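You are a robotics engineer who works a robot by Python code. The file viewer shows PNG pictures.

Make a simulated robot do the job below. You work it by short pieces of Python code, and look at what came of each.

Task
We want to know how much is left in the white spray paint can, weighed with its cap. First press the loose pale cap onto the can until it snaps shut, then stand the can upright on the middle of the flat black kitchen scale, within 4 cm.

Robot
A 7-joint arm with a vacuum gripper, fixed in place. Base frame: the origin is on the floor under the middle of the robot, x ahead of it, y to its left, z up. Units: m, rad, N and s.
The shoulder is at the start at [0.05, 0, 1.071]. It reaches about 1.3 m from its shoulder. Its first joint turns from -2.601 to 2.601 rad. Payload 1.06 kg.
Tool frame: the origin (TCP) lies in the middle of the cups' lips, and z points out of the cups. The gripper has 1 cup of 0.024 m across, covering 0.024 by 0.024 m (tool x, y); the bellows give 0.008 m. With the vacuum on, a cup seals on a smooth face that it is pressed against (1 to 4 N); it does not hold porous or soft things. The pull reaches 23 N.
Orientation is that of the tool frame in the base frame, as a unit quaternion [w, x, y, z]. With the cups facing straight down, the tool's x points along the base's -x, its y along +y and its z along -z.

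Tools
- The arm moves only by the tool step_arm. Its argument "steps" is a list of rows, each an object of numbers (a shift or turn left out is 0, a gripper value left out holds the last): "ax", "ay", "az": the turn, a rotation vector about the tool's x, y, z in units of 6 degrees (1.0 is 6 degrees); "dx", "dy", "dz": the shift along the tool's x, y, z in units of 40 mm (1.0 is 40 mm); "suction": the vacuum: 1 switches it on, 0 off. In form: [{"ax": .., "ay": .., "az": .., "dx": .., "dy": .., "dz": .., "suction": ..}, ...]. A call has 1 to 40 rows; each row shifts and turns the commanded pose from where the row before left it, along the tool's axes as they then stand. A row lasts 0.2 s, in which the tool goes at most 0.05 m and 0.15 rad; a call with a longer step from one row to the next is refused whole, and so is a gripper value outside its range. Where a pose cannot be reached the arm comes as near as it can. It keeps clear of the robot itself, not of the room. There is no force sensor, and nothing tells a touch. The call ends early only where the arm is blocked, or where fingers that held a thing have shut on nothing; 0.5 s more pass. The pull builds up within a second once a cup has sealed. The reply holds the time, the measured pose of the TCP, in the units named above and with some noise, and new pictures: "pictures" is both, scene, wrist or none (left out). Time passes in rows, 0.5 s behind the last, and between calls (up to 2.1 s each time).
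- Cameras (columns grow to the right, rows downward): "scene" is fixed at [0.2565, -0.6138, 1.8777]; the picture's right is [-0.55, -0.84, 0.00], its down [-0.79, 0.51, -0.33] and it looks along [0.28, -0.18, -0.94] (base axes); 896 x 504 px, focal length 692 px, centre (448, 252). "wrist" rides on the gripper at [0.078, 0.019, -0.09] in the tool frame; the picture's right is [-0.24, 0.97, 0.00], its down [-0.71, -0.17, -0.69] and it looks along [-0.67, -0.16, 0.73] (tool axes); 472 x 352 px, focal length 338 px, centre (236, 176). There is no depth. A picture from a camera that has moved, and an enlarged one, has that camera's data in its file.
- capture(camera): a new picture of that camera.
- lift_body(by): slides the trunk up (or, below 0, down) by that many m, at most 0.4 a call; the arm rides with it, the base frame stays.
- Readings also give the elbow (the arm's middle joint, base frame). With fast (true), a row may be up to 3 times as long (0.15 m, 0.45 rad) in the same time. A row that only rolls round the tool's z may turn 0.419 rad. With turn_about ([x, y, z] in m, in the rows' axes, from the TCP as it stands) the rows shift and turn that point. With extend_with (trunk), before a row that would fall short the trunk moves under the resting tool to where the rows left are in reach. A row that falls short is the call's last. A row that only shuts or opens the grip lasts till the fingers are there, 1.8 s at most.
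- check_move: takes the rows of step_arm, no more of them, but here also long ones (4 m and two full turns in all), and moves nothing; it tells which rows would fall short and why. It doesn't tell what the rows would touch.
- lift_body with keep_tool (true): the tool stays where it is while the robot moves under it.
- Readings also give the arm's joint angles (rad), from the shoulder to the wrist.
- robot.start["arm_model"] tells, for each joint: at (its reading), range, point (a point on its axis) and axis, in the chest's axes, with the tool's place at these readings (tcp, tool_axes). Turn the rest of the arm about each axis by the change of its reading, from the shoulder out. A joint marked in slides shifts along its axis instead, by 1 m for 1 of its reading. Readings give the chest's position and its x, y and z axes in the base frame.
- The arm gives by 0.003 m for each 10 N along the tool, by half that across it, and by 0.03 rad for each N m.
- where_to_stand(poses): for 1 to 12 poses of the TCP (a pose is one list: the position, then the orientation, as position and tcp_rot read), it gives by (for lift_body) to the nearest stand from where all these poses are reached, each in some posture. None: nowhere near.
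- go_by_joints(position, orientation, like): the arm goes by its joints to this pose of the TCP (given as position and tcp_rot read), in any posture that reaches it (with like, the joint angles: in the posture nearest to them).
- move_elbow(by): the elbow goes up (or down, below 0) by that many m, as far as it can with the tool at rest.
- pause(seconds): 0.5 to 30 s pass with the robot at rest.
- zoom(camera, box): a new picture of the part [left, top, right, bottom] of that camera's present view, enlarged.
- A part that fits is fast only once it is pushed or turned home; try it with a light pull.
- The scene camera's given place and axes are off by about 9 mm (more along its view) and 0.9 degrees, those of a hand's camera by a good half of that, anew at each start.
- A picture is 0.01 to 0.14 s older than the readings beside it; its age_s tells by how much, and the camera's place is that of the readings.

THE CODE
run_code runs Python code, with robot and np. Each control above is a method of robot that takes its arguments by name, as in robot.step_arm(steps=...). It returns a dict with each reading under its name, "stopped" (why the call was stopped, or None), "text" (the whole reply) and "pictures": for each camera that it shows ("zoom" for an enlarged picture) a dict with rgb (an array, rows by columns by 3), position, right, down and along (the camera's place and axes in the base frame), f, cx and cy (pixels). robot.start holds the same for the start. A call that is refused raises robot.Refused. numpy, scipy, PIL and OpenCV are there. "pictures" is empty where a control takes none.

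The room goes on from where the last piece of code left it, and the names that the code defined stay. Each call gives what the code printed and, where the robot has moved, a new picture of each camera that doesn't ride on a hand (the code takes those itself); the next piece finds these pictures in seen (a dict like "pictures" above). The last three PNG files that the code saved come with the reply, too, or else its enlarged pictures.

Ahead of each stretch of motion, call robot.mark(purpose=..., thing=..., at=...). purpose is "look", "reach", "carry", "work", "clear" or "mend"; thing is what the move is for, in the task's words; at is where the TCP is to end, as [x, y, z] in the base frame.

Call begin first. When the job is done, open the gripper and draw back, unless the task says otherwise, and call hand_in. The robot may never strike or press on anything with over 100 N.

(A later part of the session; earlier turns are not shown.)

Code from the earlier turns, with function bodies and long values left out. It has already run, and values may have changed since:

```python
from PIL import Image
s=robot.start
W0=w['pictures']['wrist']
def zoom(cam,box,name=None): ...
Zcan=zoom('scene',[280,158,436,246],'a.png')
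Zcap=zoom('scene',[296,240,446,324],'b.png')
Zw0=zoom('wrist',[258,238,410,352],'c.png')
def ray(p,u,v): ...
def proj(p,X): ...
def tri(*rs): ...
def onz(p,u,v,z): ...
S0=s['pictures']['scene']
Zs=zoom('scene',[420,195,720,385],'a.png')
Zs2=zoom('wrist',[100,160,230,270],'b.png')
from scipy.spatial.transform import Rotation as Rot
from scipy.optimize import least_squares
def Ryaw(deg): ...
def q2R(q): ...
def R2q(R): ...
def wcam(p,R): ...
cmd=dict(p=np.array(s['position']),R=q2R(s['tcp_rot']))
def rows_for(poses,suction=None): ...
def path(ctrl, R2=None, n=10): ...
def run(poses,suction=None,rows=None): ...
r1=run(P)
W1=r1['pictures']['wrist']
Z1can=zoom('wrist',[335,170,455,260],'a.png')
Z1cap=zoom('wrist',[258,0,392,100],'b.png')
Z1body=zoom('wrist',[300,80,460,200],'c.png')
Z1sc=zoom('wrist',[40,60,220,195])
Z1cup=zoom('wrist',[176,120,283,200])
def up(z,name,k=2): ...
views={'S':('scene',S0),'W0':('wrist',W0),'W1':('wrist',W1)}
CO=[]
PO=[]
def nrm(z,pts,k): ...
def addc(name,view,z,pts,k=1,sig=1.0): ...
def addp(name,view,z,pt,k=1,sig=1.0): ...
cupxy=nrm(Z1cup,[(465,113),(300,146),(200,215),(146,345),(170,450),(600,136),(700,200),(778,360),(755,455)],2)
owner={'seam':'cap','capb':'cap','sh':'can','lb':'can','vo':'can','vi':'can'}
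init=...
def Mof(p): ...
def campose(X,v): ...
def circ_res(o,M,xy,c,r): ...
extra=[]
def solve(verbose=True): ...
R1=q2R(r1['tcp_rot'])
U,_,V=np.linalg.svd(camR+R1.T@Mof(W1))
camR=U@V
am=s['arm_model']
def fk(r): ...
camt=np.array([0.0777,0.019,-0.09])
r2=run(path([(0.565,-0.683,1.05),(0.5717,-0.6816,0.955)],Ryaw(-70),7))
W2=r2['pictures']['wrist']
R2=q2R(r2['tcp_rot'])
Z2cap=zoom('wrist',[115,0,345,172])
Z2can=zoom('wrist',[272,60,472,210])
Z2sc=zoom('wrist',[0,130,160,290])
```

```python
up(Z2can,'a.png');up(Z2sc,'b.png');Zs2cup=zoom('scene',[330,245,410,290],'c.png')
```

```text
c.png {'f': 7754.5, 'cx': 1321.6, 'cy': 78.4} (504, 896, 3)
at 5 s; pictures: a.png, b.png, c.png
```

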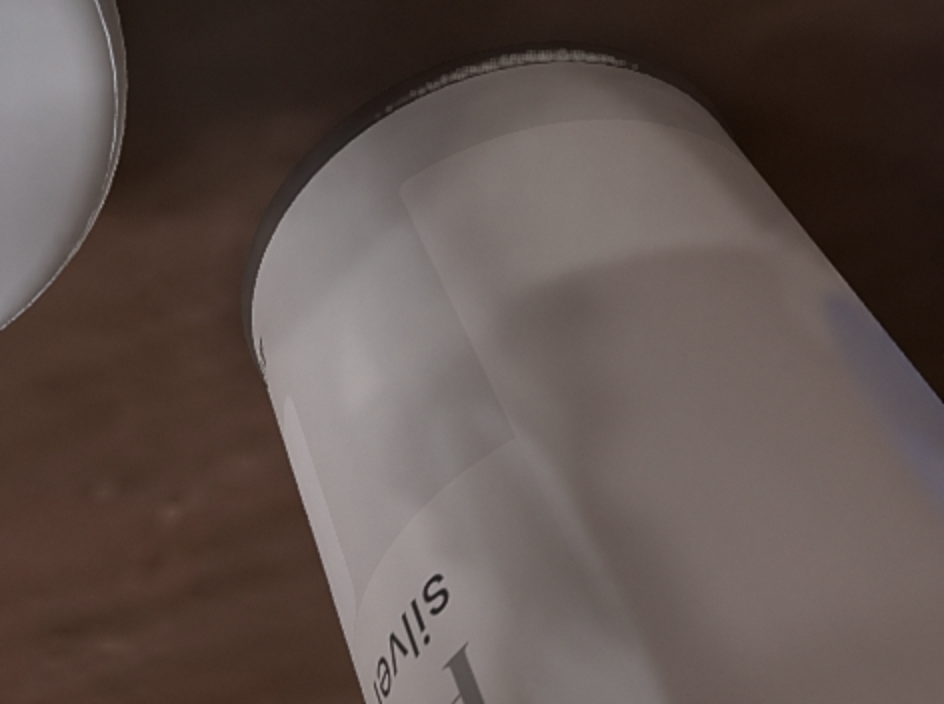

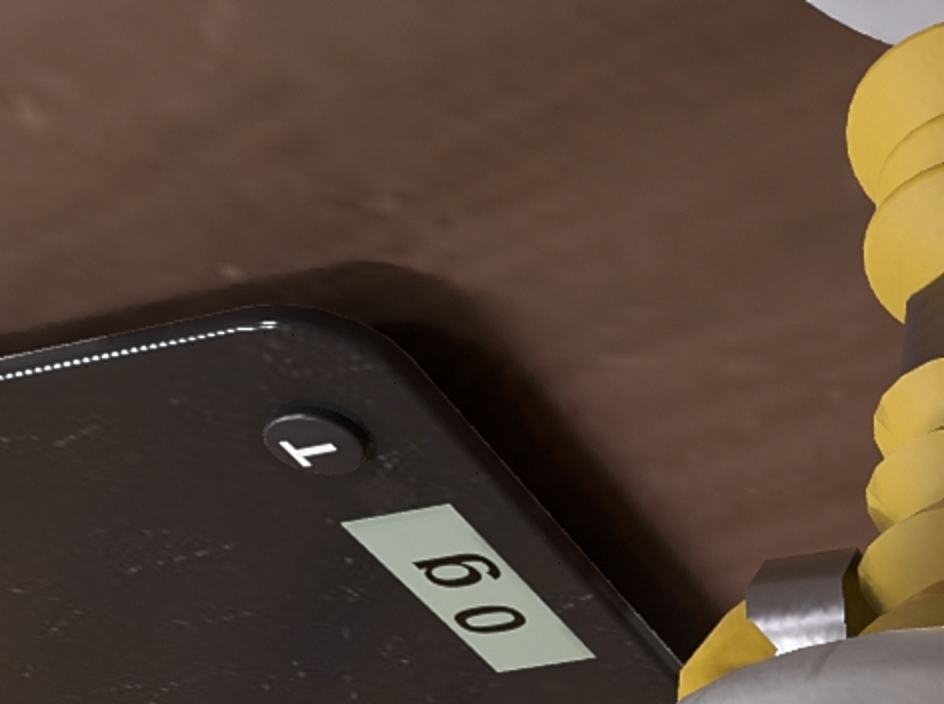

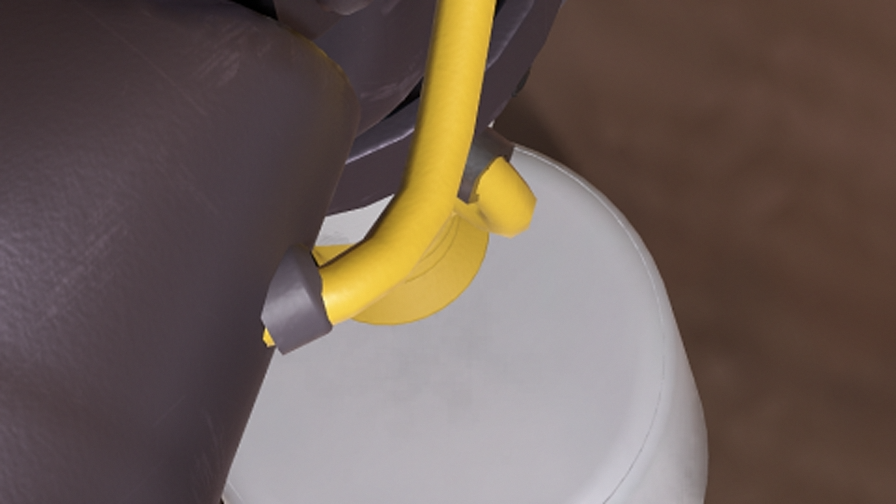

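```python
views['W2']=('wrist',W2)
addc('seam','W2',Z2cap,[(450,71),(330,97),(250,150),(190,235),(171,320),(560,92),(650,148),(715,228),(740,330),(725,420),(665,512),(250,505),(190,420)],2)
addc('lb','W2',Z2can,[(560,61),(450,85),(350,143),(280,222),(252,315),(660,78)],2)
addp('g1','W2',Z2can,(516,436),2)
for i,b in enumerate([(596,658),(497,672),(340,522),(450,503)]): addp('d%d'%i,'W2',Z2sc,b,2,.7)
addp('P','W2',Z2can,(468,641),2);addp('P','W1',Z1body,(384,368),2);addp('P','S',Zcan,(445,375),1,1.5)
cupS=nrm(Zs2cup,[(360,321),(390,325),(430,316),(465,291),(483,262),(489,235)],1)
def toolpose(X,v):
    p=views[v][1];M=Mof(p);n=X['n'+v];R=M@camR.T
    return p['position']-R@camt+n[:3],Rot.from_rotvec(n[3:]).as_matrix()@R
def ex1(X,cp):
    t,R=toolpose(X,'W2')
    return [('cupS',circ_res(*cp['S'],cupS,t+R[:,2]*X['cup'][0],X['cup'][1])*7754/2)]
extra[:]=[ex1]
X=solve();print(toolpose(X,'W2'))
```

```text
scene [ 0.0014 -0.0008 -0.0021 -0.0019  0.0008  0.0081] +- [0.002  0.0021 0.0026 0.0021 0.002  0.0023]
wrist [ 0.0029  0.0013  0.0024 -0.0007 -0.003   0.0005] +- [0.0002 0.0007 0.0009 0.0015 0.0015 0.0021]
cap [ 0.5701 -0.6808] +- [0.0004 0.0004]
can [ 0.6686 -0.7174] +- [0.0006 0.0005]
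seam [0.9087 0.0307] +- [0.0011 0.0001]
capb [0.8591 0.0325] +- [0.0012 0.0002]
sh [1.0042 0.0315] +- [0.0011 0.0002]
lb [0.8632 0.0324] +- [0.0013 0.0003]
vo [1.0249 0.0162] +- [0.0011 0.0001]
vi [1.025  0.0132] +- [0.0011 0.0001]
cup [-0.0002  0.0126] +- [0.001  0.0001]
nW0 [ 0.0001 -0.      0.0001 -0.0002 -0.0006 -0.0005] +- [0.0004 0.0004 0.0004 0.0014 0.0012 0.0013]
nW1 [-0.0005 -0.      0.0001  0.0003  0.0004  0.0005] +- [0.0004 0.0003 0.0003 0.0012 0.0013 0.0011]
logo [ 0.3162 -0.9546  0.8773] +- [0.001  0.0009 0.0013]
d0 [ 0.502  -0.9117  0.8772] +- [0.0006 0.0008 0.0012]
d1 [ 0.4796 -0.9204  0.8773] +- [0.0007 0.0008 0.0012]
hole [ 0.6609 -0.7218  1.0318] +- [0.0007 0.0006 0.0012]
g2 [ 0.6391 -0.7312  0.8979] +- [0.0008 0.0006 0.0014]
d3 [ 0.4794 -0.8556  0.8772] +- [0.0006 0.0006 0.0012]
d2 [ 0.4571 -0.8647  0.8772] +- [0.0006 0.0007 0.0012]
g1 [ 0.6439 -0.6969  0.9236] +- [0.0006 0.0005 0.0012]
nW2 [ 0.0003  0.0001 -0.0002 -0.0002  0.0001 -0.0003] +- [0.0004 0.0003 0.0003 0.0013 0.0013 0.0012]
P [ 0.6378 -0.7077  0.9418] +- [0.0006 0.0006 0.0012]
{'ps': 0.4, 'pw': 0.5, 'nW0': 0.3, 'nW1': 0.6, 'nW2': 0.4, 'seamS': 0.6, 'seamW1': 0.5, 'seamW0': 1.4, 'capbS': 0.3, 'capbW1': 0.3, 'capbW0': 0.5, 'shS': 0.4, 'shW1': 0.7, 'shW0': 0.8, 'lbS': 0.6, 'lbW1': 0.6, 'lbW0': 0.3, 'voW1': 1.5, 'voS': 0.4, 'viW1': 0.9, 'viS': 0.3, 'seamW2': 0.4, 'lbW2': 0.3, 'd0S': 0.3, 'd0W1': 0.3, 'd1S': 0.7, 'd1W1': 0.4, 'd2S': 0.4, 'd2W1': 0.2, 'd3S': 0.4, 'd3W1': 0.0, 'holeS': 0.1, 'holeW1': 0.1, 'logoS': 0.2, 'logoW0': 0.3, 'g1S': 0.2, 'g1W1': 0.3, 'g1W0': 0.2, 'g2S': 0.1, 'g2W1': 0.1, 'g2W0': 0.1, 'g1W2': 0.2, 'd0W2': 0.1, 'd1W2': 0.1, 'd2W2': 0.4, 'd3W2': 0.2, 'PW2': 0.1, 'PW1': 0.4, 'PS': 0.3, 'cup': 0.9, 'cupp': 1.0, 'flat': 0.1, 'flat2': 0.2, 'cupS': 0.3}
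(array([ 0.572 , -0.6821,  0.9557]), array([[-0.3438,  0.939 ,  0.0012],
       [ 0.939 ,  0.3438, -0.0053],
       [-0.0054, -0.0007, -1.    ]]))
at 5 s; pictures: none, as the robot has not moved
```

```python
robot.mark(purpose='reach',thing='pale cap',at=[0.5699,-0.6807,0.905])
Rg=Ryaw(-70)
P=[(np.array(p),Rg) for p in [(0.571,-0.6812,0.944),(0.5701,-0.6808,0.926),(0.5699,-0.6807,0.914),(0.5699,-0.6807,0.908),(0.5699,-0.6807,0.905),(0.5699,-0.6807,0.905)]]
rows=rows_for(P)
for r in rows[3:]: r['suction']=1
r3=run(P,rows=rows)
W3=r3['pictures']['wrist'];up(W3,'w.png')
Z3cap=zoom('wrist',[90,45,370,255]);up(Z3cap,'a.png')
```

```text
time_s: 6.3
position: [0.5699, -0.6809, 0.9104]
tcp_rot: [0.002, 0.572, 0.82, -0.002]
joint angles: [0.918, 1.607, 0.195, 0.182, -0.005, -1.602, 0.302]
elbow: [0.5079, -0.5997, 1.0999]
joints allow a turn about the tool's z of: [2.618, -3.316]
trunk travel left (down, up): [-0.566, 0.144]
chest position: [-0.0, 0.0002, 1.0723]
chest axes: [[1.0, 0.0, 0.0004], [0.0, 1.0, -0.0004], [-0.0004, 0.0004, 1.0]]
stopped None cmd [ 0.5699 -0.6807  0.905 ]
None {'f': 566.4, 'cx': 246.1, 'cy': 219.6} (352, 472, 3)
at 6 s; pictures: scene, w.png, a.png
```

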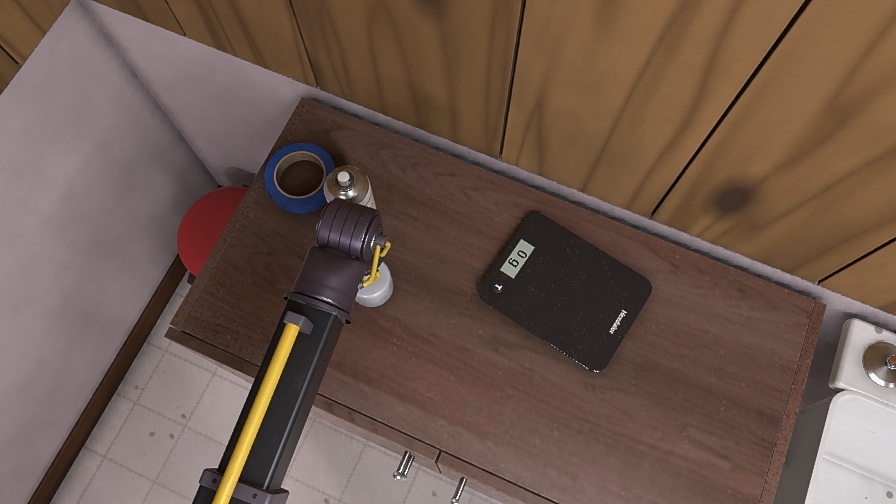

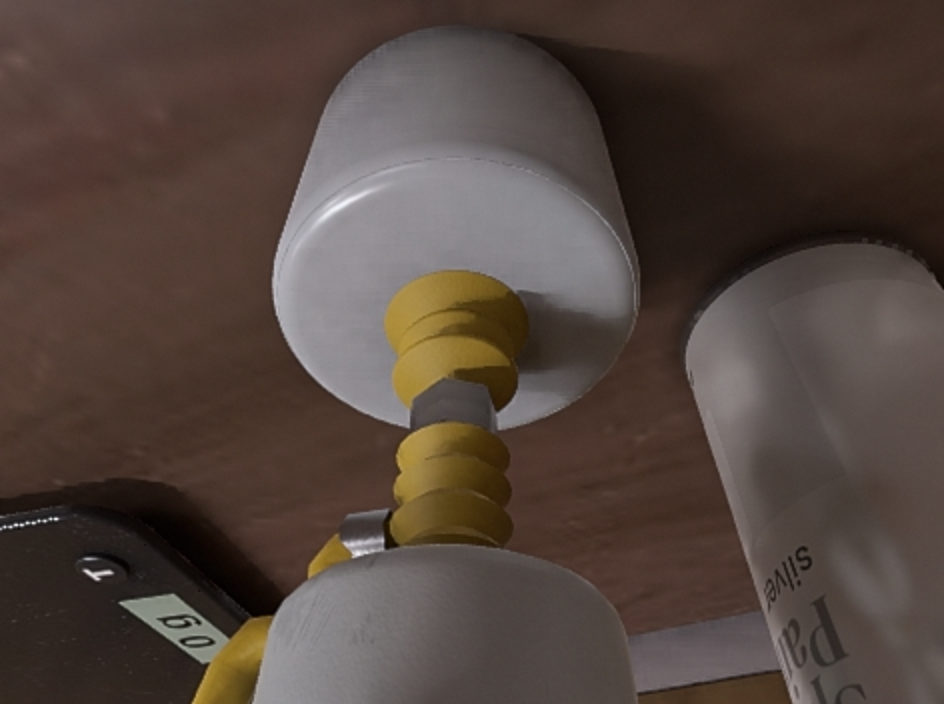

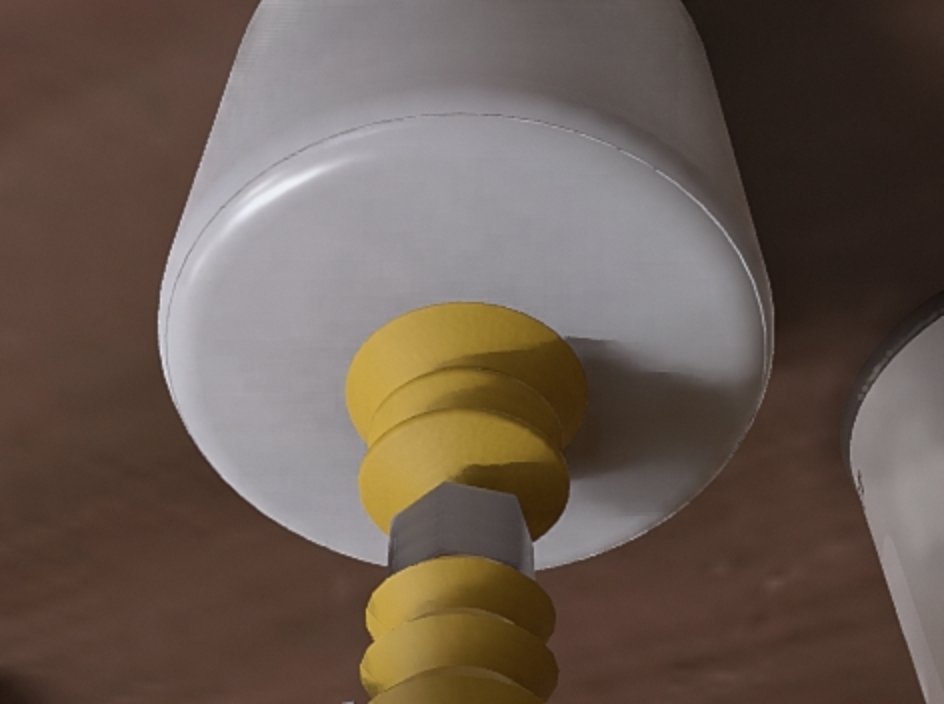

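```python
views['W3']=('wrist',W3)
addc('seam','W3',Z3cap,[(460,113),(340,133),(250,180),(190,250),(167,330),(570,130),(660,172),(730,243),(765,340),(745,432),(680,510),(600,553),(250,503),(190,425)],2)
addc('capb','W3',W3,[(458,25),(400,36),(350,71),(520,37),(575,76)],2)
print(W3['position'],fk(r3))
X=solve();print(toolpose(X,'W3'))
c=robot.capture(camera='wrist')['pictures']['wrist'];print(c['position']);up(c,'w.png')
```

```text
[ 0.5604 -0.6013  1.0011] [ 0.5701 -0.6814  0.9104]
scene [ 0.0013 -0.0009  0.0007 -0.0021  0.0008  0.0076] +- [0.002  0.0021 0.0026 0.0021 0.002  0.0023]
wrist [ 0.0029  0.0013  0.0029 -0.0011 -0.0031 -0.0001] +- [0.0002 0.0007 0.0008 0.0014 0.0014 0.002 ]
cap [ 0.5696 -0.6808] +- [0.0003 0.0003]
can [ 0.6677 -0.7173] +- [0.0005 0.0005]
seam [0.9097 0.0306] +- [0.0011 0.0001]
capb [0.86   0.0324] +- [0.0012 0.0002]
sh [1.0047 0.0314] +- [0.0011 0.0002]
lb [0.8642 0.0323] +- [0.0013 0.0003]
vo [1.0253 0.0161] +- [0.0011 0.0001]
vi [1.0254 0.0131] +- [0.0011 0.0001]
cup [-0.0003  0.0125] +- [0.001  0.0001]
nW0 [ 0.0003 -0.      0.0001 -0.0002 -0.0012 -0.0004] +- [0.0004 0.0004 0.0004 0.0014 0.0013 0.0013]
nW1 [-0.0007 -0.      0.0003  0.0008  0.0007  0.0004] +- [0.0004 0.0003 0.0003 0.0012 0.0013 0.0011]
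logo [ 0.3165 -0.954   0.8781] +- [0.001  0.0009 0.0013]
d0 [ 0.5018 -0.911   0.8781] +- [0.0006 0.0007 0.0012]
d1 [ 0.4795 -0.9197  0.8781] +- [0.0006 0.0008 0.0012]
hole [ 0.6601 -0.7217  1.0321] +- [0.0006 0.0005 0.0012]
g2 [ 0.6383 -0.7311  0.8989] +- [0.0007 0.0005 0.0014]
d3 [ 0.4793 -0.8551  0.8781] +- [0.0005 0.0006 0.0012]
d2 [ 0.4571 -0.8642  0.8781] +- [0.0006 0.0006 0.0012]
g1 [ 0.643  -0.6969  0.9243] +- [0.0005 0.0005 0.0012]
nW2 [-0.0002 -0.      0.0003 -0.0001  0.     -0.0002] +- [0.0003 0.0003 0.0003 0.0013 0.0013 0.0012]
P [ 0.637  -0.7077  0.9424] +- [0.0005 0.0005 0.0011]
nW3 [ 0.0005  0.0001 -0.0012 -0.0002  0.0003 -0.    ] +- [0.0003 0.0003 0.0005 0.0014 0.0015 0.0015]
{'ps': 0.4, 'pw': 0.6, 'nW0': 0.4, 'nW1': 0.8, 'nW2': 0.4, 'nW3': 1.3, 'seamS': 0.7, 'seamW1': 0.5, 'seamW0': 1.6, 'capbS': 0.3, 'capbW1': 0.4, 'capbW0': 0.5, 'shS': 0.4, 'shW1': 0.7, 'shW0': 0.9, 'lbS': 0.6, 'lbW1': 0.6, 'lbW0': 0.3, 'voW1': 1.5, 'voS': 0.4, 'viW1': 0.9, 'viS': 0.3, 'seamW2': 0.4, 'lbW2': 0.2, 'seamW3': 0.6, 'capbW3': 0.5, 'd0S': 0.3, 'd0W1': 0.3, 'd1S': 0.7, 'd1W1': 0.4, 'd2S': 0.4, 'd2W1': 0.2, 'd3S': 0.4, 'd3W1': 0.0, 'holeS': 0.2, 'holeW1': 0.1, 'logoS': 0.2, 'logoW0': 0.2, 'g1S': 0.2, 'g1W1': 0.4, 'g1W0': 0.3, 'g2S': 0.1, 'g2W1': 0.1, 'g2W0': 0.1, 'g1W2': 0.3, 'd0W2': 0.1, 'd1W2': 0.1, 'd2W2': 0.3, 'd3W2': 0.3, 'PW2': 0.0, 'PW1': 0.3, 'PS': 0.4, 'cup': 0.9, 'cupp': 0.9, 'flat': 0.1, 'flat2': 0.2, 'cupS': 0.3}
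(array([ 0.5696, -0.6811,  0.9103]), array([[-0.3432,  0.9393, -0.0014],
       [ 0.9392,  0.3432, -0.005 ],
       [-0.0042, -0.003 , -1.    ]]))
[ 0.5604 -0.6013  1.0011]
at 6 s; pictures: w.png
```

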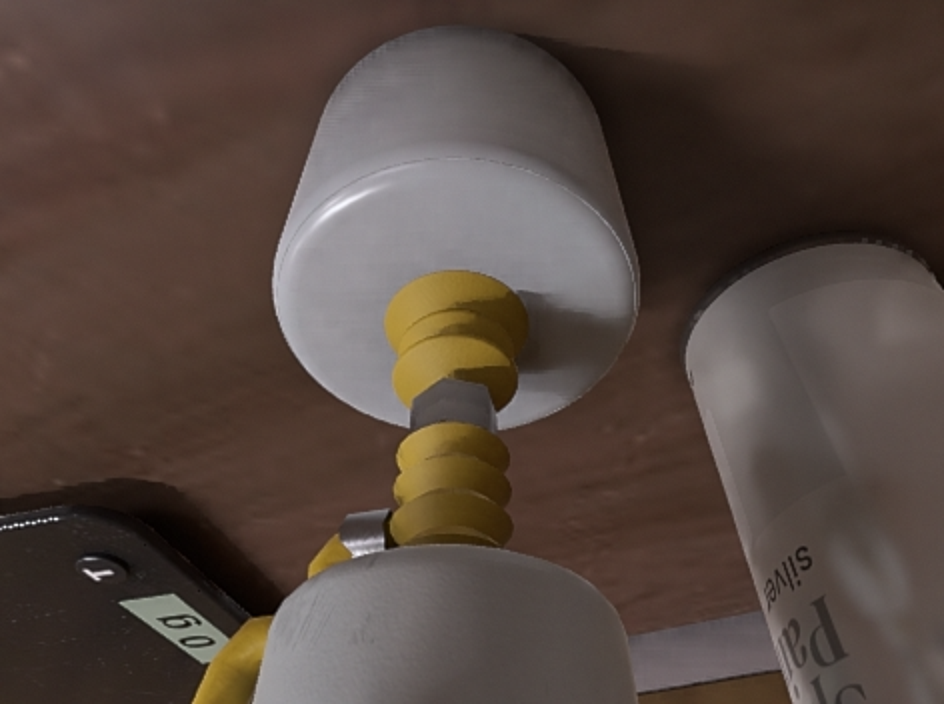

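```python
robot.mark(purpose='carry',thing='pale cap',at=[0.582,-0.685,1.108])
r4=run(path([(0.5699,-0.6807,1.02),(0.5699,-0.6807,1.09),(0.582,-0.685,1.108)],Rg,9))
W4=r4['pictures']['wrist'];up(W4,'w.png')
Z4cap=zoom('wrist',[90,5,370,215]);
Z4can=zoom('wrist',[275,45,425,157]);up(Z4can,'a.png');up(Z4cap,'b.png')
print(W4['position'],fk(r4))
```

```text
time_s: 8.5
position: [0.5808, -0.6831, 1.1098]
tcp_rot: [0.001, 0.573, 0.819, -0.003]
joint angles: [0.909, 1.833, 0.215, 0.201, -0.005, -1.829, 0.311]
elbow: [0.5208, -0.6065, 1.2781]
joints allow a turn about the tool's z of: [2.618, -3.316]
trunk travel left (down, up): [-0.566, 0.144]
chest position: [0.0003, -0.0001, 1.0722]
chest axes: [[1.0, 0.0, 0.0], [0.0, 1.0, -0.0001], [0.0, 0.0001, 1.0]]
stopped None cmd [ 0.582 -0.685  1.108]
None {'f': 566.4, 'cx': 246.1, 'cy': 286.6} (352, 472, 3)
None {'f': 1061.9, 'cx': -122.3, 'cy': 411.7} (352, 472, 3)
[ 0.5732 -0.6045  1.1985] [ 0.5819 -0.6839  1.1116]
at 8 s; pictures: scene, w.png, a.png, b.png
```

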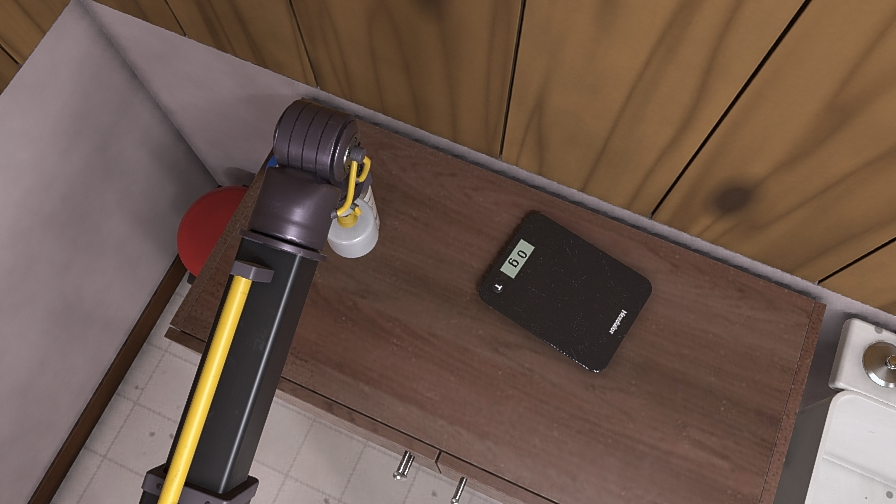

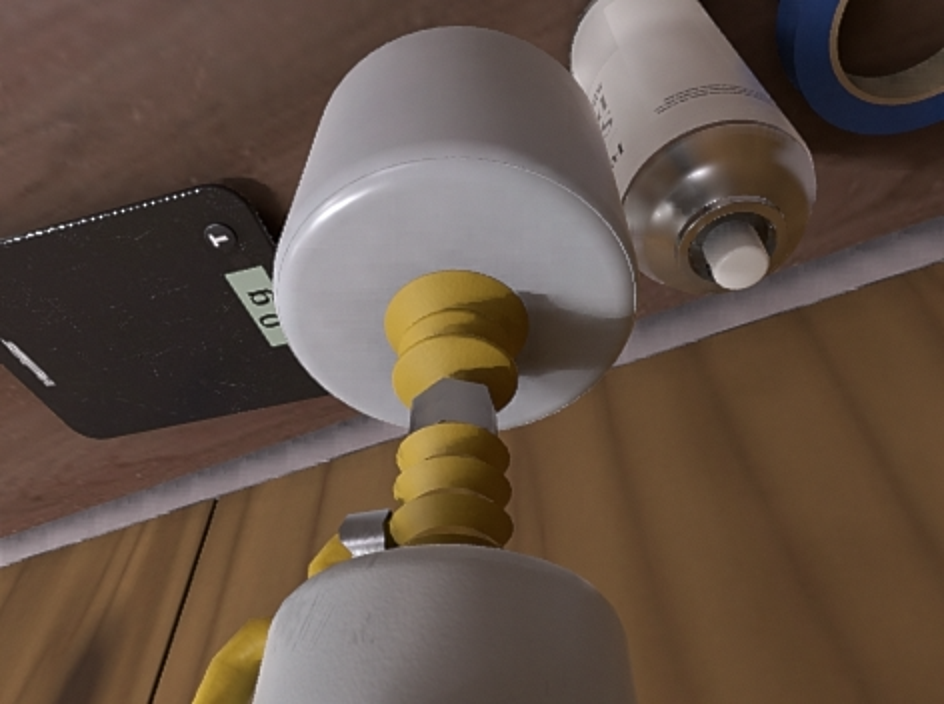

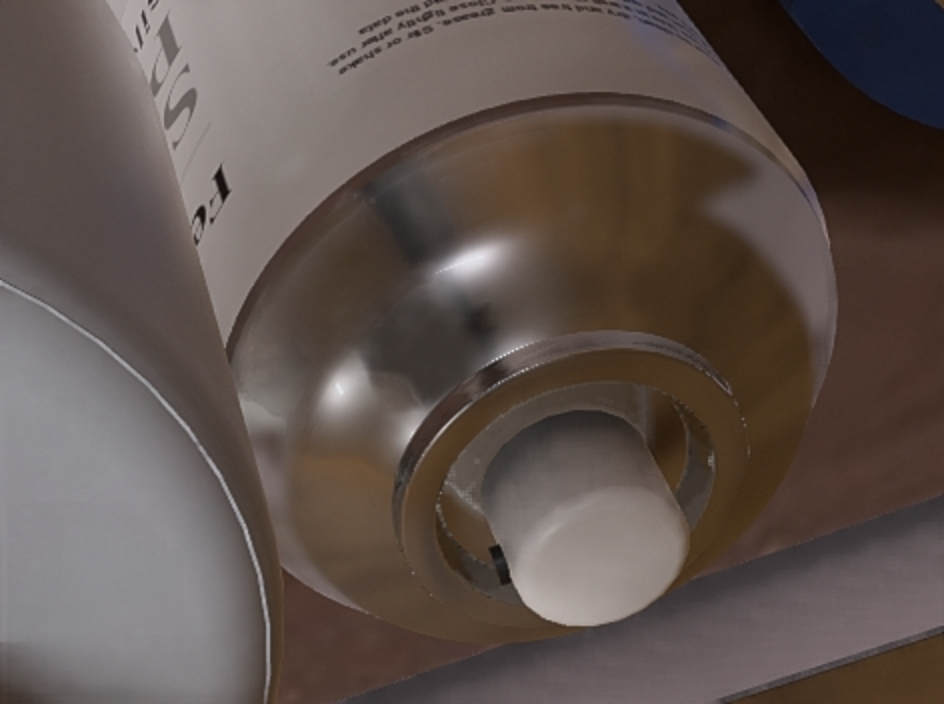

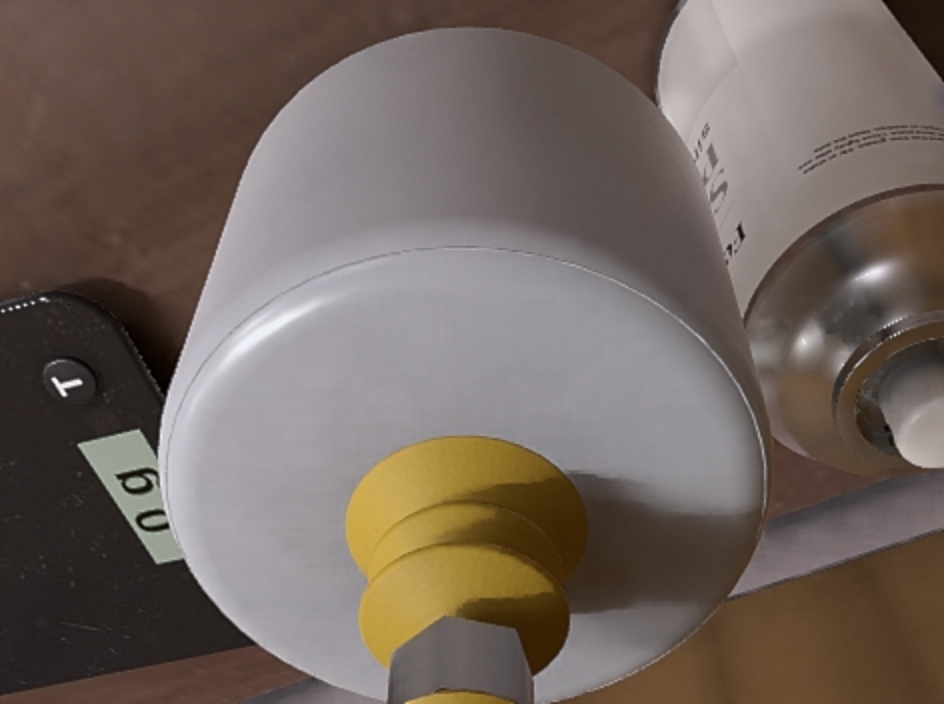

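```python
views['W4']=('wrist',W4)
addc('sh','W4',Z4can,[(600,92),(500,104),(400,145),(320,203),(260,276),(229,340),(700,111),(770,154),(815,215)],2)
addc('vi','W4',Z4can,[(600,381),(520,403),(460,454),(437,520),(675,402),(714,460),(470,585)],2)
addc('vo','W4',Z4can,[(610,348),(520,371),(440,431),(402,520),(700,374),(747,450)],2,1.5)
for i,b in [(1,(157,564)),(2,(78,443)),(3,(139,429))]: addp('d%d'%i,'W4',Z4cap,b,2,.7)
owner.update(hseam='held',hcapb='heldb');init.update(held=[.582,-.685],heldb=[.582,-.685],hseam=[1.108,.0306],hcapb=[1.058,.0324])
addc('hseam','W4',Z4cap,[(460,247),(340,267),(250,314),(190,384),(167,464),(570,264),(660,306),(730,377),(765,474),(745,566),(680,644),(600,687),(250,637),(190,559)],2)
addc('hcapb','W4',Z4cap,[(470,27),(390,39),(320,73),(265,130),(550,39),(620,74),(665,117)],2)
def ex2(X,cp): return [('hr',np.array([X['hseam'][1]-X['seam'][1],X['hcapb'][1]-X['capb'][1],X['hseam'][0]-X['hcapb'][0]-X['seam'][0]+X['capb'][0]])/.00005)]
extra[:]=[ex1,ex2]
X=solve();print(toolpose(X,'W4'))
Zs4=zoom('scene',[290,195,420,268],'a.png')
```

```text
scene [ 0.0011 -0.0015  0.0003 -0.0027  0.001   0.0076] +- [0.002  0.0021 0.0023 0.0021 0.002  0.0022]
wrist [ 0.0029  0.0013  0.0029 -0.0007 -0.0031 -0.0003] +- [0.0002 0.0007 0.0008 0.0013 0.0014 0.0019]
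cap [ 0.5697 -0.6808] +- [0.0003 0.0003]
can [ 0.6679 -0.7173] +- [0.0004 0.0004]
seam [0.9095 0.0306] +- [0.0011 0.0001]
capb [0.8598 0.0325] +- [0.0012 0.0002]
sh [1.0043 0.0312] +- [0.0011 0.0001]
lb [0.864  0.0323] +- [0.0012 0.0003]
vo [1.0252 0.0162] +- [0.0011 0.0001]
vi [1.0254 0.013 ] +- [0.0011 0.0001]
cup [-0.0003  0.0125] +- [0.001  0.0001]
nW0 [ 0.0003 -0.      0.0001 -0.0001 -0.0013 -0.0005] +- [0.0004 0.0004 0.0004 0.0014 0.0012 0.0013]
nW1 [-0.0006 -0.      0.0003  0.0008  0.0005  0.0003] +- [0.0004 0.0003 0.0003 0.0012 0.0012 0.0011]
logo [ 0.3165 -0.9541  0.878 ] +- [0.001  0.0009 0.0013]
d0 [ 0.5019 -0.9111  0.8779] +- [0.0006 0.0007 0.0012]
d1 [ 0.4795 -0.9198  0.8779] +- [0.0006 0.0007 0.0012]
hole [ 0.6603 -0.7217  1.032 ] +- [0.0006 0.0005 0.0011]
g2 [ 0.6384 -0.7311  0.8986] +- [0.0007 0.0005 0.0014]
d3 [ 0.4793 -0.8552  0.8779] +- [0.0005 0.0006 0.0012]
d2 [ 0.4571 -0.8642  0.8779] +- [0.0005 0.0006 0.0012]
g1 [ 0.6432 -0.6969  0.9242] +- [0.0005 0.0005 0.0012]
nW2 [-0.0001  0.      0.0003 -0.0001  0.0001 -0.0003] +- [0.0003 0.0002 0.0003 0.0012 0.0013 0.0011]
P [ 0.6372 -0.7077  0.9422] +- [0.0004 0.0005 0.0011]
nW3 [ 0.0006  0.0002 -0.0013 -0.0002  0.0003 -0.    ] +- [0.0003 0.0003 0.0005 0.0014 0.0015 0.0015]
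held [ 0.5818 -0.6842] +- [0.0003 0.0004]
heldb [ 0.5816 -0.6842] +- [0.0003 0.0004]
hseam [1.1084 0.0306] +- [0.0011 0.0001]
hcapb [1.0587 0.0325] +- [0.0012 0.0002]
nW4 [-0.0002 -0.0001  0.      0.0002  0.0002  0.0002] +- [0.0003 0.0003 0.0003 0.0012 0.0012 0.0012]
{'ps': 0.4, 'pw': 0.6, 'nW0': 0.5, 'nW1': 0.7, 'nW2': 0.3, 'nW3': 1.4, 'nW4': 0.3, 'seamS': 0.7, 'seamW1': 0.5, 'seamW0': 1.7, 'capbS': 0.3, 'capbW1': 0.4, 'capbW0': 0.5, 'shS': 0.4, 'shW1': 0.8, 'shW0': 0.9, 'lbS': 0.6, 'lbW1': 0.6, 'lbW0': 0.3, 'voW1': 1.5, 'voS': 0.4, 'viW1': 1.0, 'viS': 0.5, 'seamW2': 0.4, 'lbW2': 0.2, 'seamW3': 0.6, 'capbW3': 0.5, 'shW4': 0.7, 'viW4': 0.9, 'voW4': 0.5, 'hseamW4': 0.5, 'hcapbW4': 0.2, 'd0S': 0.3, 'd0W1': 0.3, 'd1S': 0.7, 'd1W1': 0.4, 'd2S': 0.4, 'd2W1': 0.3, 'd3S': 0.4, 'd3W1': 0.1, 'holeS': 0.2, 'holeW1': 0.1, 'logoS': 0.1, 'logoW0': 0.2, 'g1S': 0.2, 'g1W1': 0.3, 'g1W0': 0.3, 'g2S': 0.1, 'g2W1': 0.1, 'g2W0': 0.1, 'g1W2': 0.2, 'd0W2': 0.1, 'd1W2': 0.1, 'd2W2': 0.3, 'd3W2': 0.3, 'PW2': 0.0, 'PW1': 0.3, 'PS': 0.4, 'd1W4': 0.1, 'd2W4': 0.4, 'd3W4': 0.2, 'cup': 0.9, 'cupp': 0.9, 'flat': 0.1, 'flat2': 0.3, 'cupS': 0.3, 'hr': 0.0}
(array([ 0.5819, -0.6845,  1.1089]), array([[-0.3451,  0.9386, -0.0006],
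       [ 0.9386,  0.3451, -0.0046],
       [-0.0041, -0.0022, -1.    ]]))
a.png {'f': 4772.0, 'cx': 1089.0, 'cy': 393.3} (504, 896, 3)
at 8 s; pictures: a.png
```

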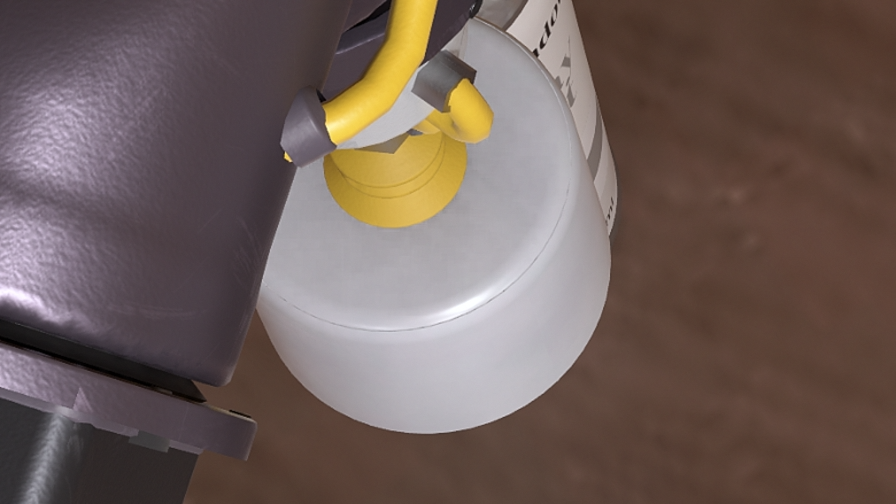

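```python
addc('hseam','S',Zs4,[(390,330),(330,322),(280,298),(450,320),(510,284),(555,225),(571,165)],1,1.5)
addc('hcapb','S',Zs4,[(430,433),(360,420),(305,384),(500,418),(560,376),(600,315),(611,262)],1,1.5)
X=solve(False);print(X['held'],X['heldb'],X['hcapb'],X['can'],X['sh'])
T=cmd['p'][:2]+X['can']-X['heldb'];print(T)
assert np.linalg.norm(T-[.6683,-.7181])<.002
P=path([(0.65,-0.711,1.116),(T[0],T[1],1.116),(T[0],T[1],1.108),(T[0],T[1],1.070)],Rg,9)
print(np.array([p for p,_ in P]))
robot.mark(purpose='carry',thing='pale cap',at=[float(T[0]),float(T[1]),1.070])
r5=run(P)
W5=r5['pictures']['wrist'];up(W5,'w.png')
Z5cap=zoom('wrist',[140,0,320,135]);up(Z5cap,'a.png')
Zs5=zoom('scene',[270,135,426,223],'b.png')
print(W5['position'],fk(r5))
```

```text
[ 0.5818 -0.6841] [ 0.5817 -0.6843] [1.0587 0.0325] [ 0.6679 -0.7173] [1.0043 0.0312]
[ 0.6682 -0.718 ]
[[ 0.5887 -0.6876  1.1088]
 [ 0.6002 -0.692   1.1101]
 [ 0.6151 -0.6977  1.1116]
 [ 0.6321 -0.7042  1.1129]
 [ 0.6498 -0.7109  1.1127]
 [ 0.6646 -0.7166  1.1051]
 [ 0.6679 -0.7179  1.0896]
 [ 0.6682 -0.718   1.0773]
 [ 0.6682 -0.718   1.07  ]]
time_s: 10.6
position: [0.6684, -0.7179, 1.0716]
tcp_rot: [0.001, 0.573, 0.819, -0.003]
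joint angles: [0.859, 1.773, 0.25, 0.237, -0.005, -1.768, 0.361]
elbow: [0.6059, -0.6424, 1.2426]
joints allow a turn about the tool's z of: [2.618, -3.316]
trunk travel left (down, up): [-0.566, 0.144]
chest position: [0.0003, -0.0002, 1.0722]
chest axes: [[1.0, 0.0, 0.0], [0.0, 1.0, 0.0], [0.0, 0.0, 1.0]]
stopped None cmd [ 0.6682 -0.718   1.07  ]
None {'f': 881.0, 'cx': 251.6, 'cy': 458.9} (352, 472, 3)
b.png {'f': 3965.4, 'cx': 1020.7, 'cy': 670.1} (504, 896, 3)
[ 0.66   -0.6384  1.1621] [ 0.669  -0.7187  1.0735]
at 11 s; pictures: scene, w.png, a.png, b.png
```

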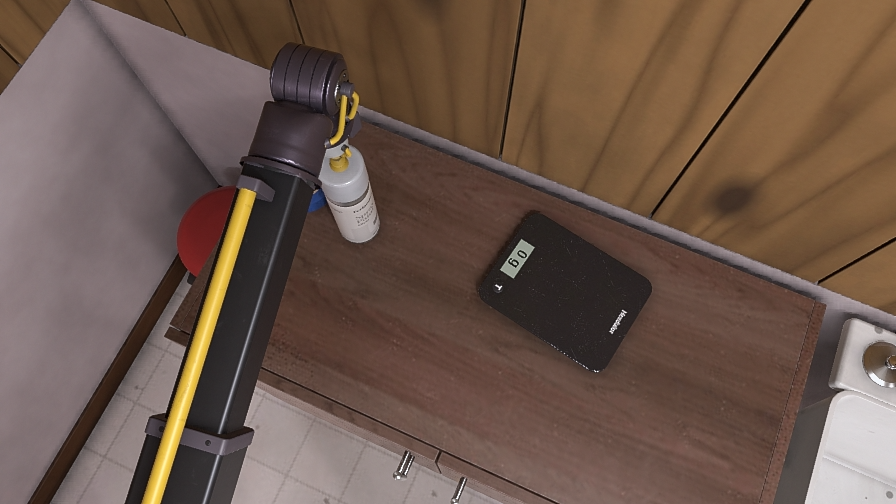

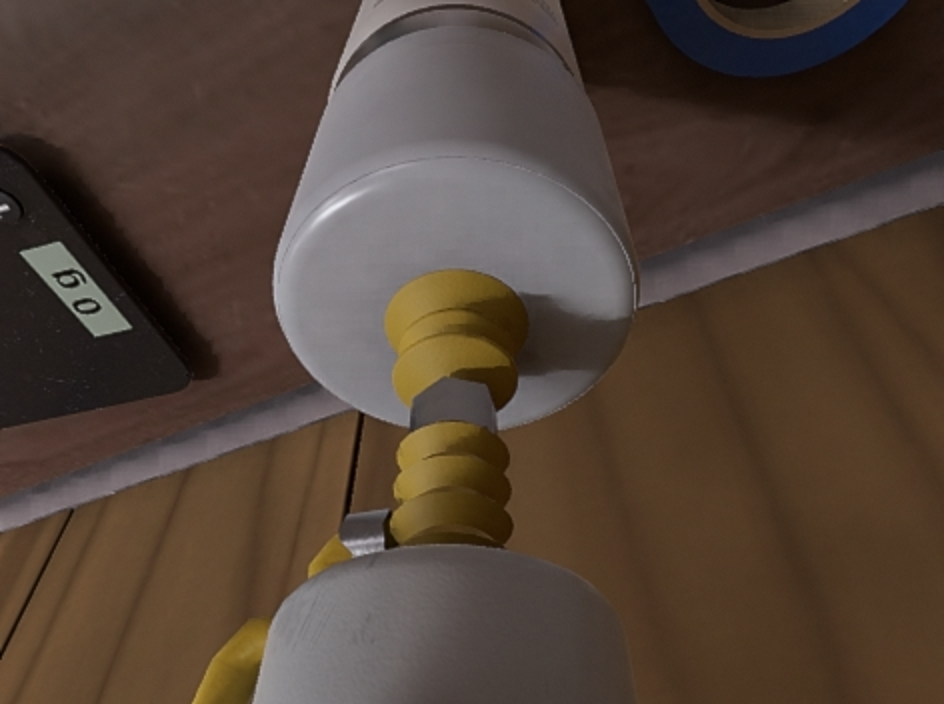

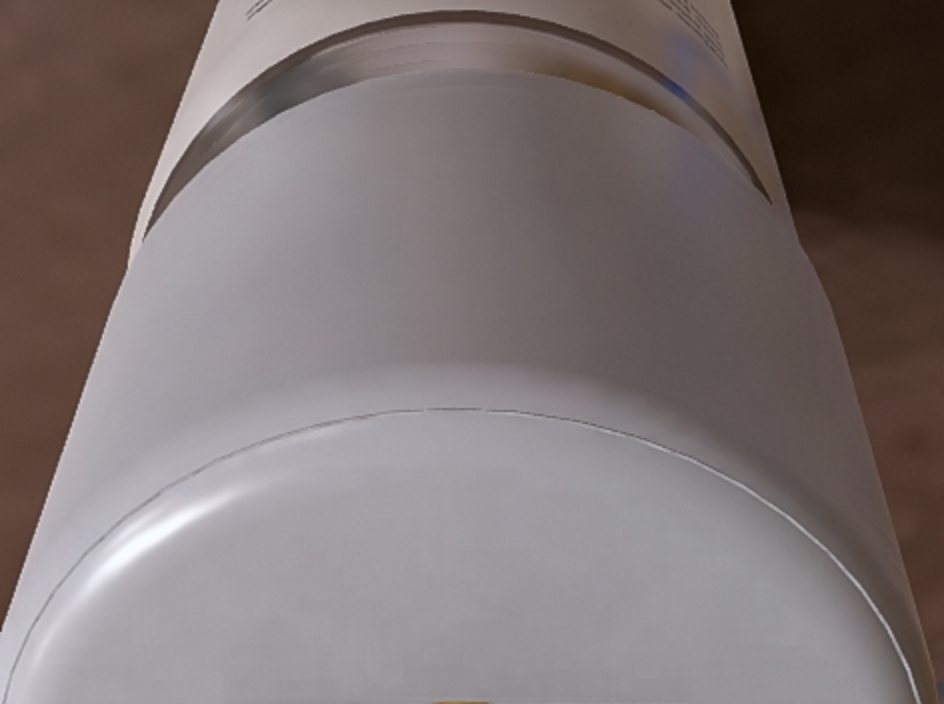

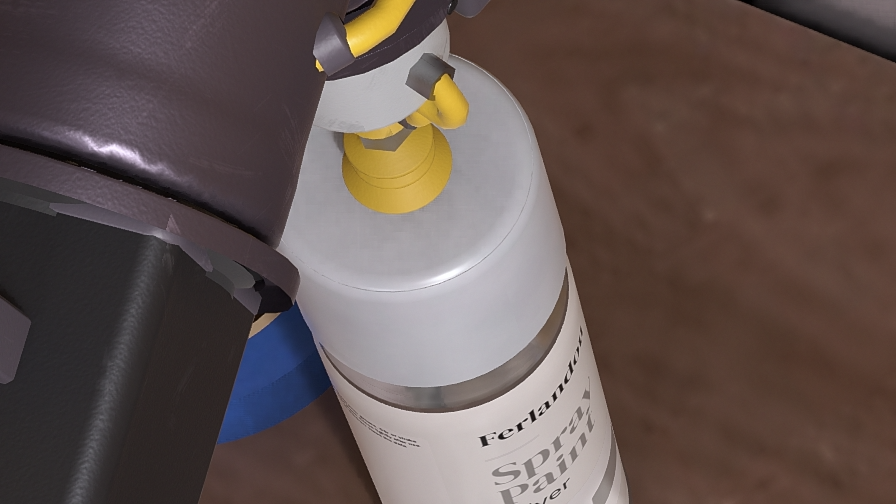

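```python
views['W5']=('wrist',W5)
addc('sh','W5',Z5cap,[(465,10),(380,19),(300,51),(230,100),(175,168),(146,228),(550,22),(630,52),(700,103),(750,165)],2)
addc('sh','S',Zs5,[(437,412),(380,402),(340,375),(500,395),(545,359),(567,310)],1,1.5)
owner.update(h5s='h5',h5b='h5bc');init.update(h5=[.668,-.717],h5bc=[.668,-.717],h5s=[1.07,.0306],h5b=[1.021,.0324])
addc('h5s','W5',Z5cap,[(460,409),(330,426),(200,470),(100,539),(30,630),(600,428),(720,474),(820,546),(890,630)],2)
addc('h5b','W5',Z5cap,[(465,68),(340,88),(270,121),(200,175),(150,233),(580,83),(650,111),(770,204)],2)
addc('h5s','S',Zs5,[(390,292),(335,281),(300,261),(450,279),(500,242),(530,180),(520,112),(480,68)],1,1.5)
addc('h5b','S',Zs5,[(425,387),(370,377),(330,352),(480,374),(530,341),(560,295)],1,1.5)
for i,b in enumerate([(131,328),(96,337),(19,251),(60,241)]): addp('d%d'%i,'W5',W5,b,2,.7)
def ex3(X,cp): return [('hr5',np.array([X['h5s'][1]-X['seam'][1],X['h5b'][1]-X['capb'][1],X['h5s'][0]-X['h5b'][0]-X['seam'][0]+X['capb'][0]])/.00005)]
extra[:]=[ex1,ex2,ex3]
X=solve(False)
for k in ('h5','h5bc','h5s','h5b','can','sh','nW5'):print(k,X[k])
print(toolpose(X,'W5'))
```

```text
h5 [ 0.6688 -0.7177]
h5bc [ 0.6689 -0.7179]
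h5s [1.0711 0.0306]
h5b [1.0213 0.0325]
can [ 0.668  -0.7176]
sh [1.0045 0.0312]
nW5 [-0.0001  0.0004 -0.0005  0.     -0.001   0.0005]
(array([ 0.6689, -0.7179,  1.072 ]), array([[-0.3445,  0.9388,  0.0013],
       [ 0.9388,  0.3445, -0.0053],
       [-0.0054, -0.0006, -1.    ]]))
at 11 s; pictures: none, as the robot has not moved
```

```python
T=np.array([0.6674,-0.7177])
robot.mark(purpose='work',thing='pale cap onto the spray paint can',at=[0.6674,-0.7177,1.044])
r6=run([(np.r_[T,z],Rg) for z in (1.066,1.061,1.057,1.054,1.051,1.048,1.046,1.044)])
W6=r6['pictures']['wrist'];up(W6,'w.png')
Z6cap=zoom('wrist',[140,0,320,135]);up(Z6cap,'a.png')
Zs6=zoom('scene',[270,135,426,223],'b.png')
print(W6['position'],fk(r6))
```

```text
time_s: 12.5
position: [0.6668, -0.7186, 1.0543]
tcp_rot: [0.003, 0.572, 0.82, -0.003]
joint angles: [0.859, 1.754, 0.248, 0.236, -0.005, -1.747, 0.361]
elbow: [0.603, -0.6429, 1.2284]
joints allow a turn about the tool's z of: [2.618, -3.316]
trunk travel left (down, up): [-0.566, 0.144]
chest position: [-0.0009, 0.0013, 1.0713]
chest axes: [[1.0, 0.0, 0.001], [0.0, 1.0, -0.0011], [-0.001, 0.0011, 1.0]]
stopped None cmd [ 0.6674 -0.7177  1.044 ]
None {'f': 881.0, 'cx': 251.6, 'cy': 458.9} (352, 472, 3)
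b.png {'f': 3965.4, 'cx': 1020.7, 'cy': 670.1} (504, 896, 3)
[ 0.658  -0.6372  1.1436] [ 0.6685 -0.718   1.054 ]
at 13 s; pictures: scene, w.png, a.png, b.png
```

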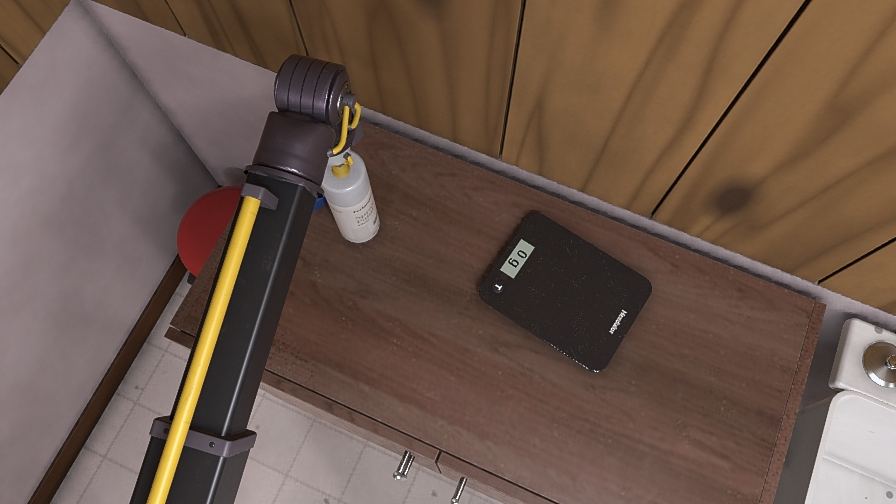

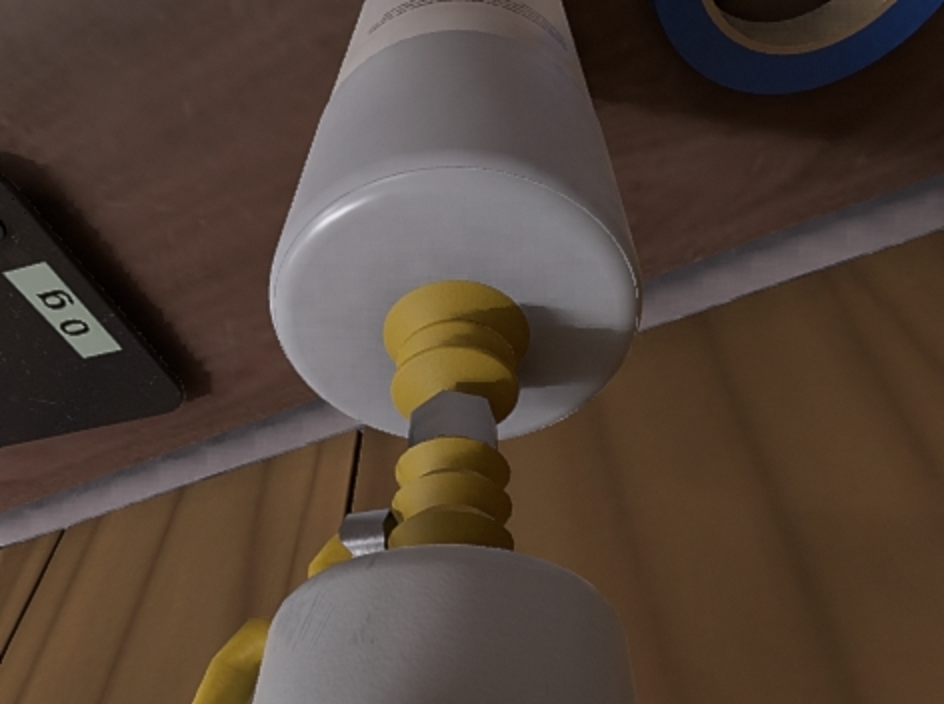

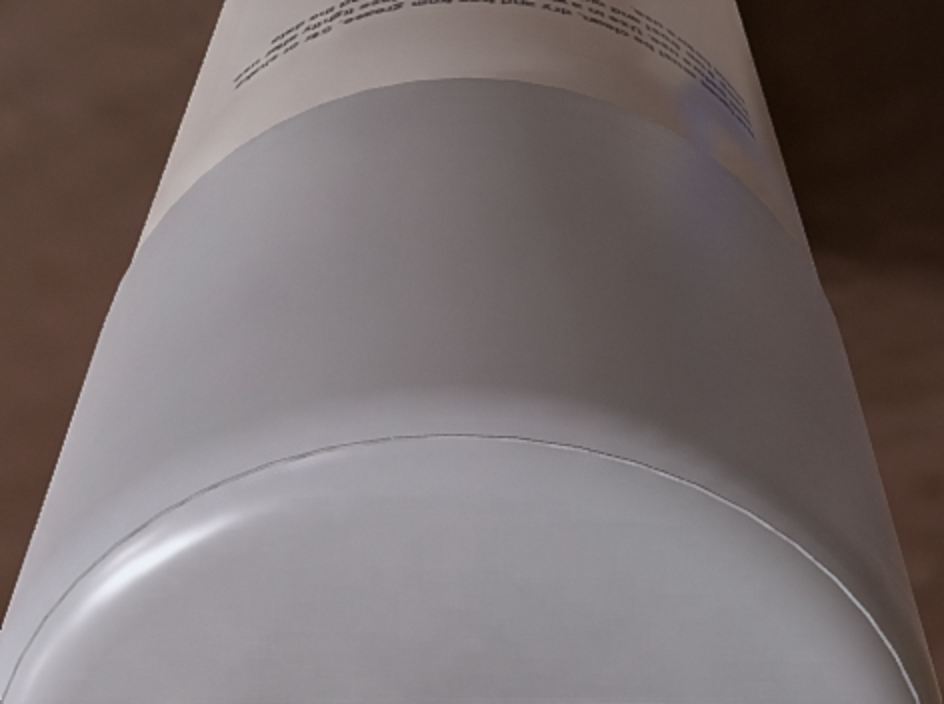

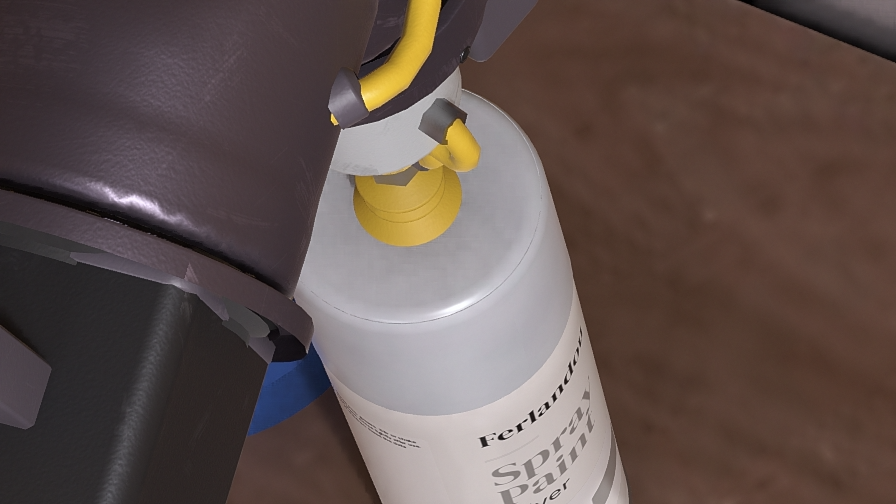

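```python
views['W6']=('wrist',W6)
owner.update(h6s='h6',h6b='h6bc');init.update(h6=[.668,-.717],h6bc=[.668,-.717],h6s=[1.054,.0306],h6b=[1.004,.0324])
addc('h6s','W6',Z6cap,[(460,435),(330,450),(200,494),(100,562),(30,645),(600,453),(720,498),(820,566),(890,650)],2)
addc('h6b','W6',Z6cap,[(465,78),(340,98),(270,130),(200,180),(150,235),(580,93),(650,120),(770,208)],2)
addc('h6s','S',Zs6,[(400,323),(345,313),(310,293),(460,310),(510,273),(541,210),(531,145),(490,101)],1,1.5)
addc('h6b','S',Zs6,[(435,415),(380,405),(340,381),(490,402),(540,369),(570,320)],1,1.5)
for i,b in enumerate([(121,349),(84,358),(3,273),(45,262)]): addp('d%d'%i,'W6',W6,b,2,.7)
def ex4(X,cp): return [('hr6',np.array([X['h6s'][1]-X['seam'][1],X['h6b'][1]-X['capb'][1],X['h6s'][0]-X['h6b'][0]-X['seam'][0]+X['capb'][0]])/.00005)]
extra[:]=[ex1,ex2,ex3,ex4]
X=solve(False)
for k in ('h6','h6bc','h6s','h6b','can','sh','nW6','capb','d0'):print(k,X[k])
print(toolpose(X,'W6'))
a=Zs5['rgb'][280:470,300:620];b=Zs6['rgb'][280:470,300:620];c=Zcan['rgb'][148:338,243:563]
Image.fromarray(np.vstack([c,a,b])).resize((640,1140),Image.BICUBIC).save('a.png')
```

```text
h6 [ 0.6676 -0.7174]
h6bc [ 0.6677 -0.7174]
h6s [1.0561 0.0306]
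h6b [1.0064 0.0326]
can [ 0.6678 -0.7175]
sh [1.0045 0.0312]
nW6 [ 0.0003 -0.0002  0.0001 -0.0001 -0.0002 -0.0001]
capb [0.86   0.0325]
d0 [ 0.5015 -0.911   0.8782]
(array([ 0.6676, -0.7175,  1.0544]), array([[-0.3445,  0.9388,  0.0042],
       [ 0.9387,  0.3446, -0.0079],
       [-0.0088,  0.0013, -1.    ]]))
at 13 s; pictures: a.png
```

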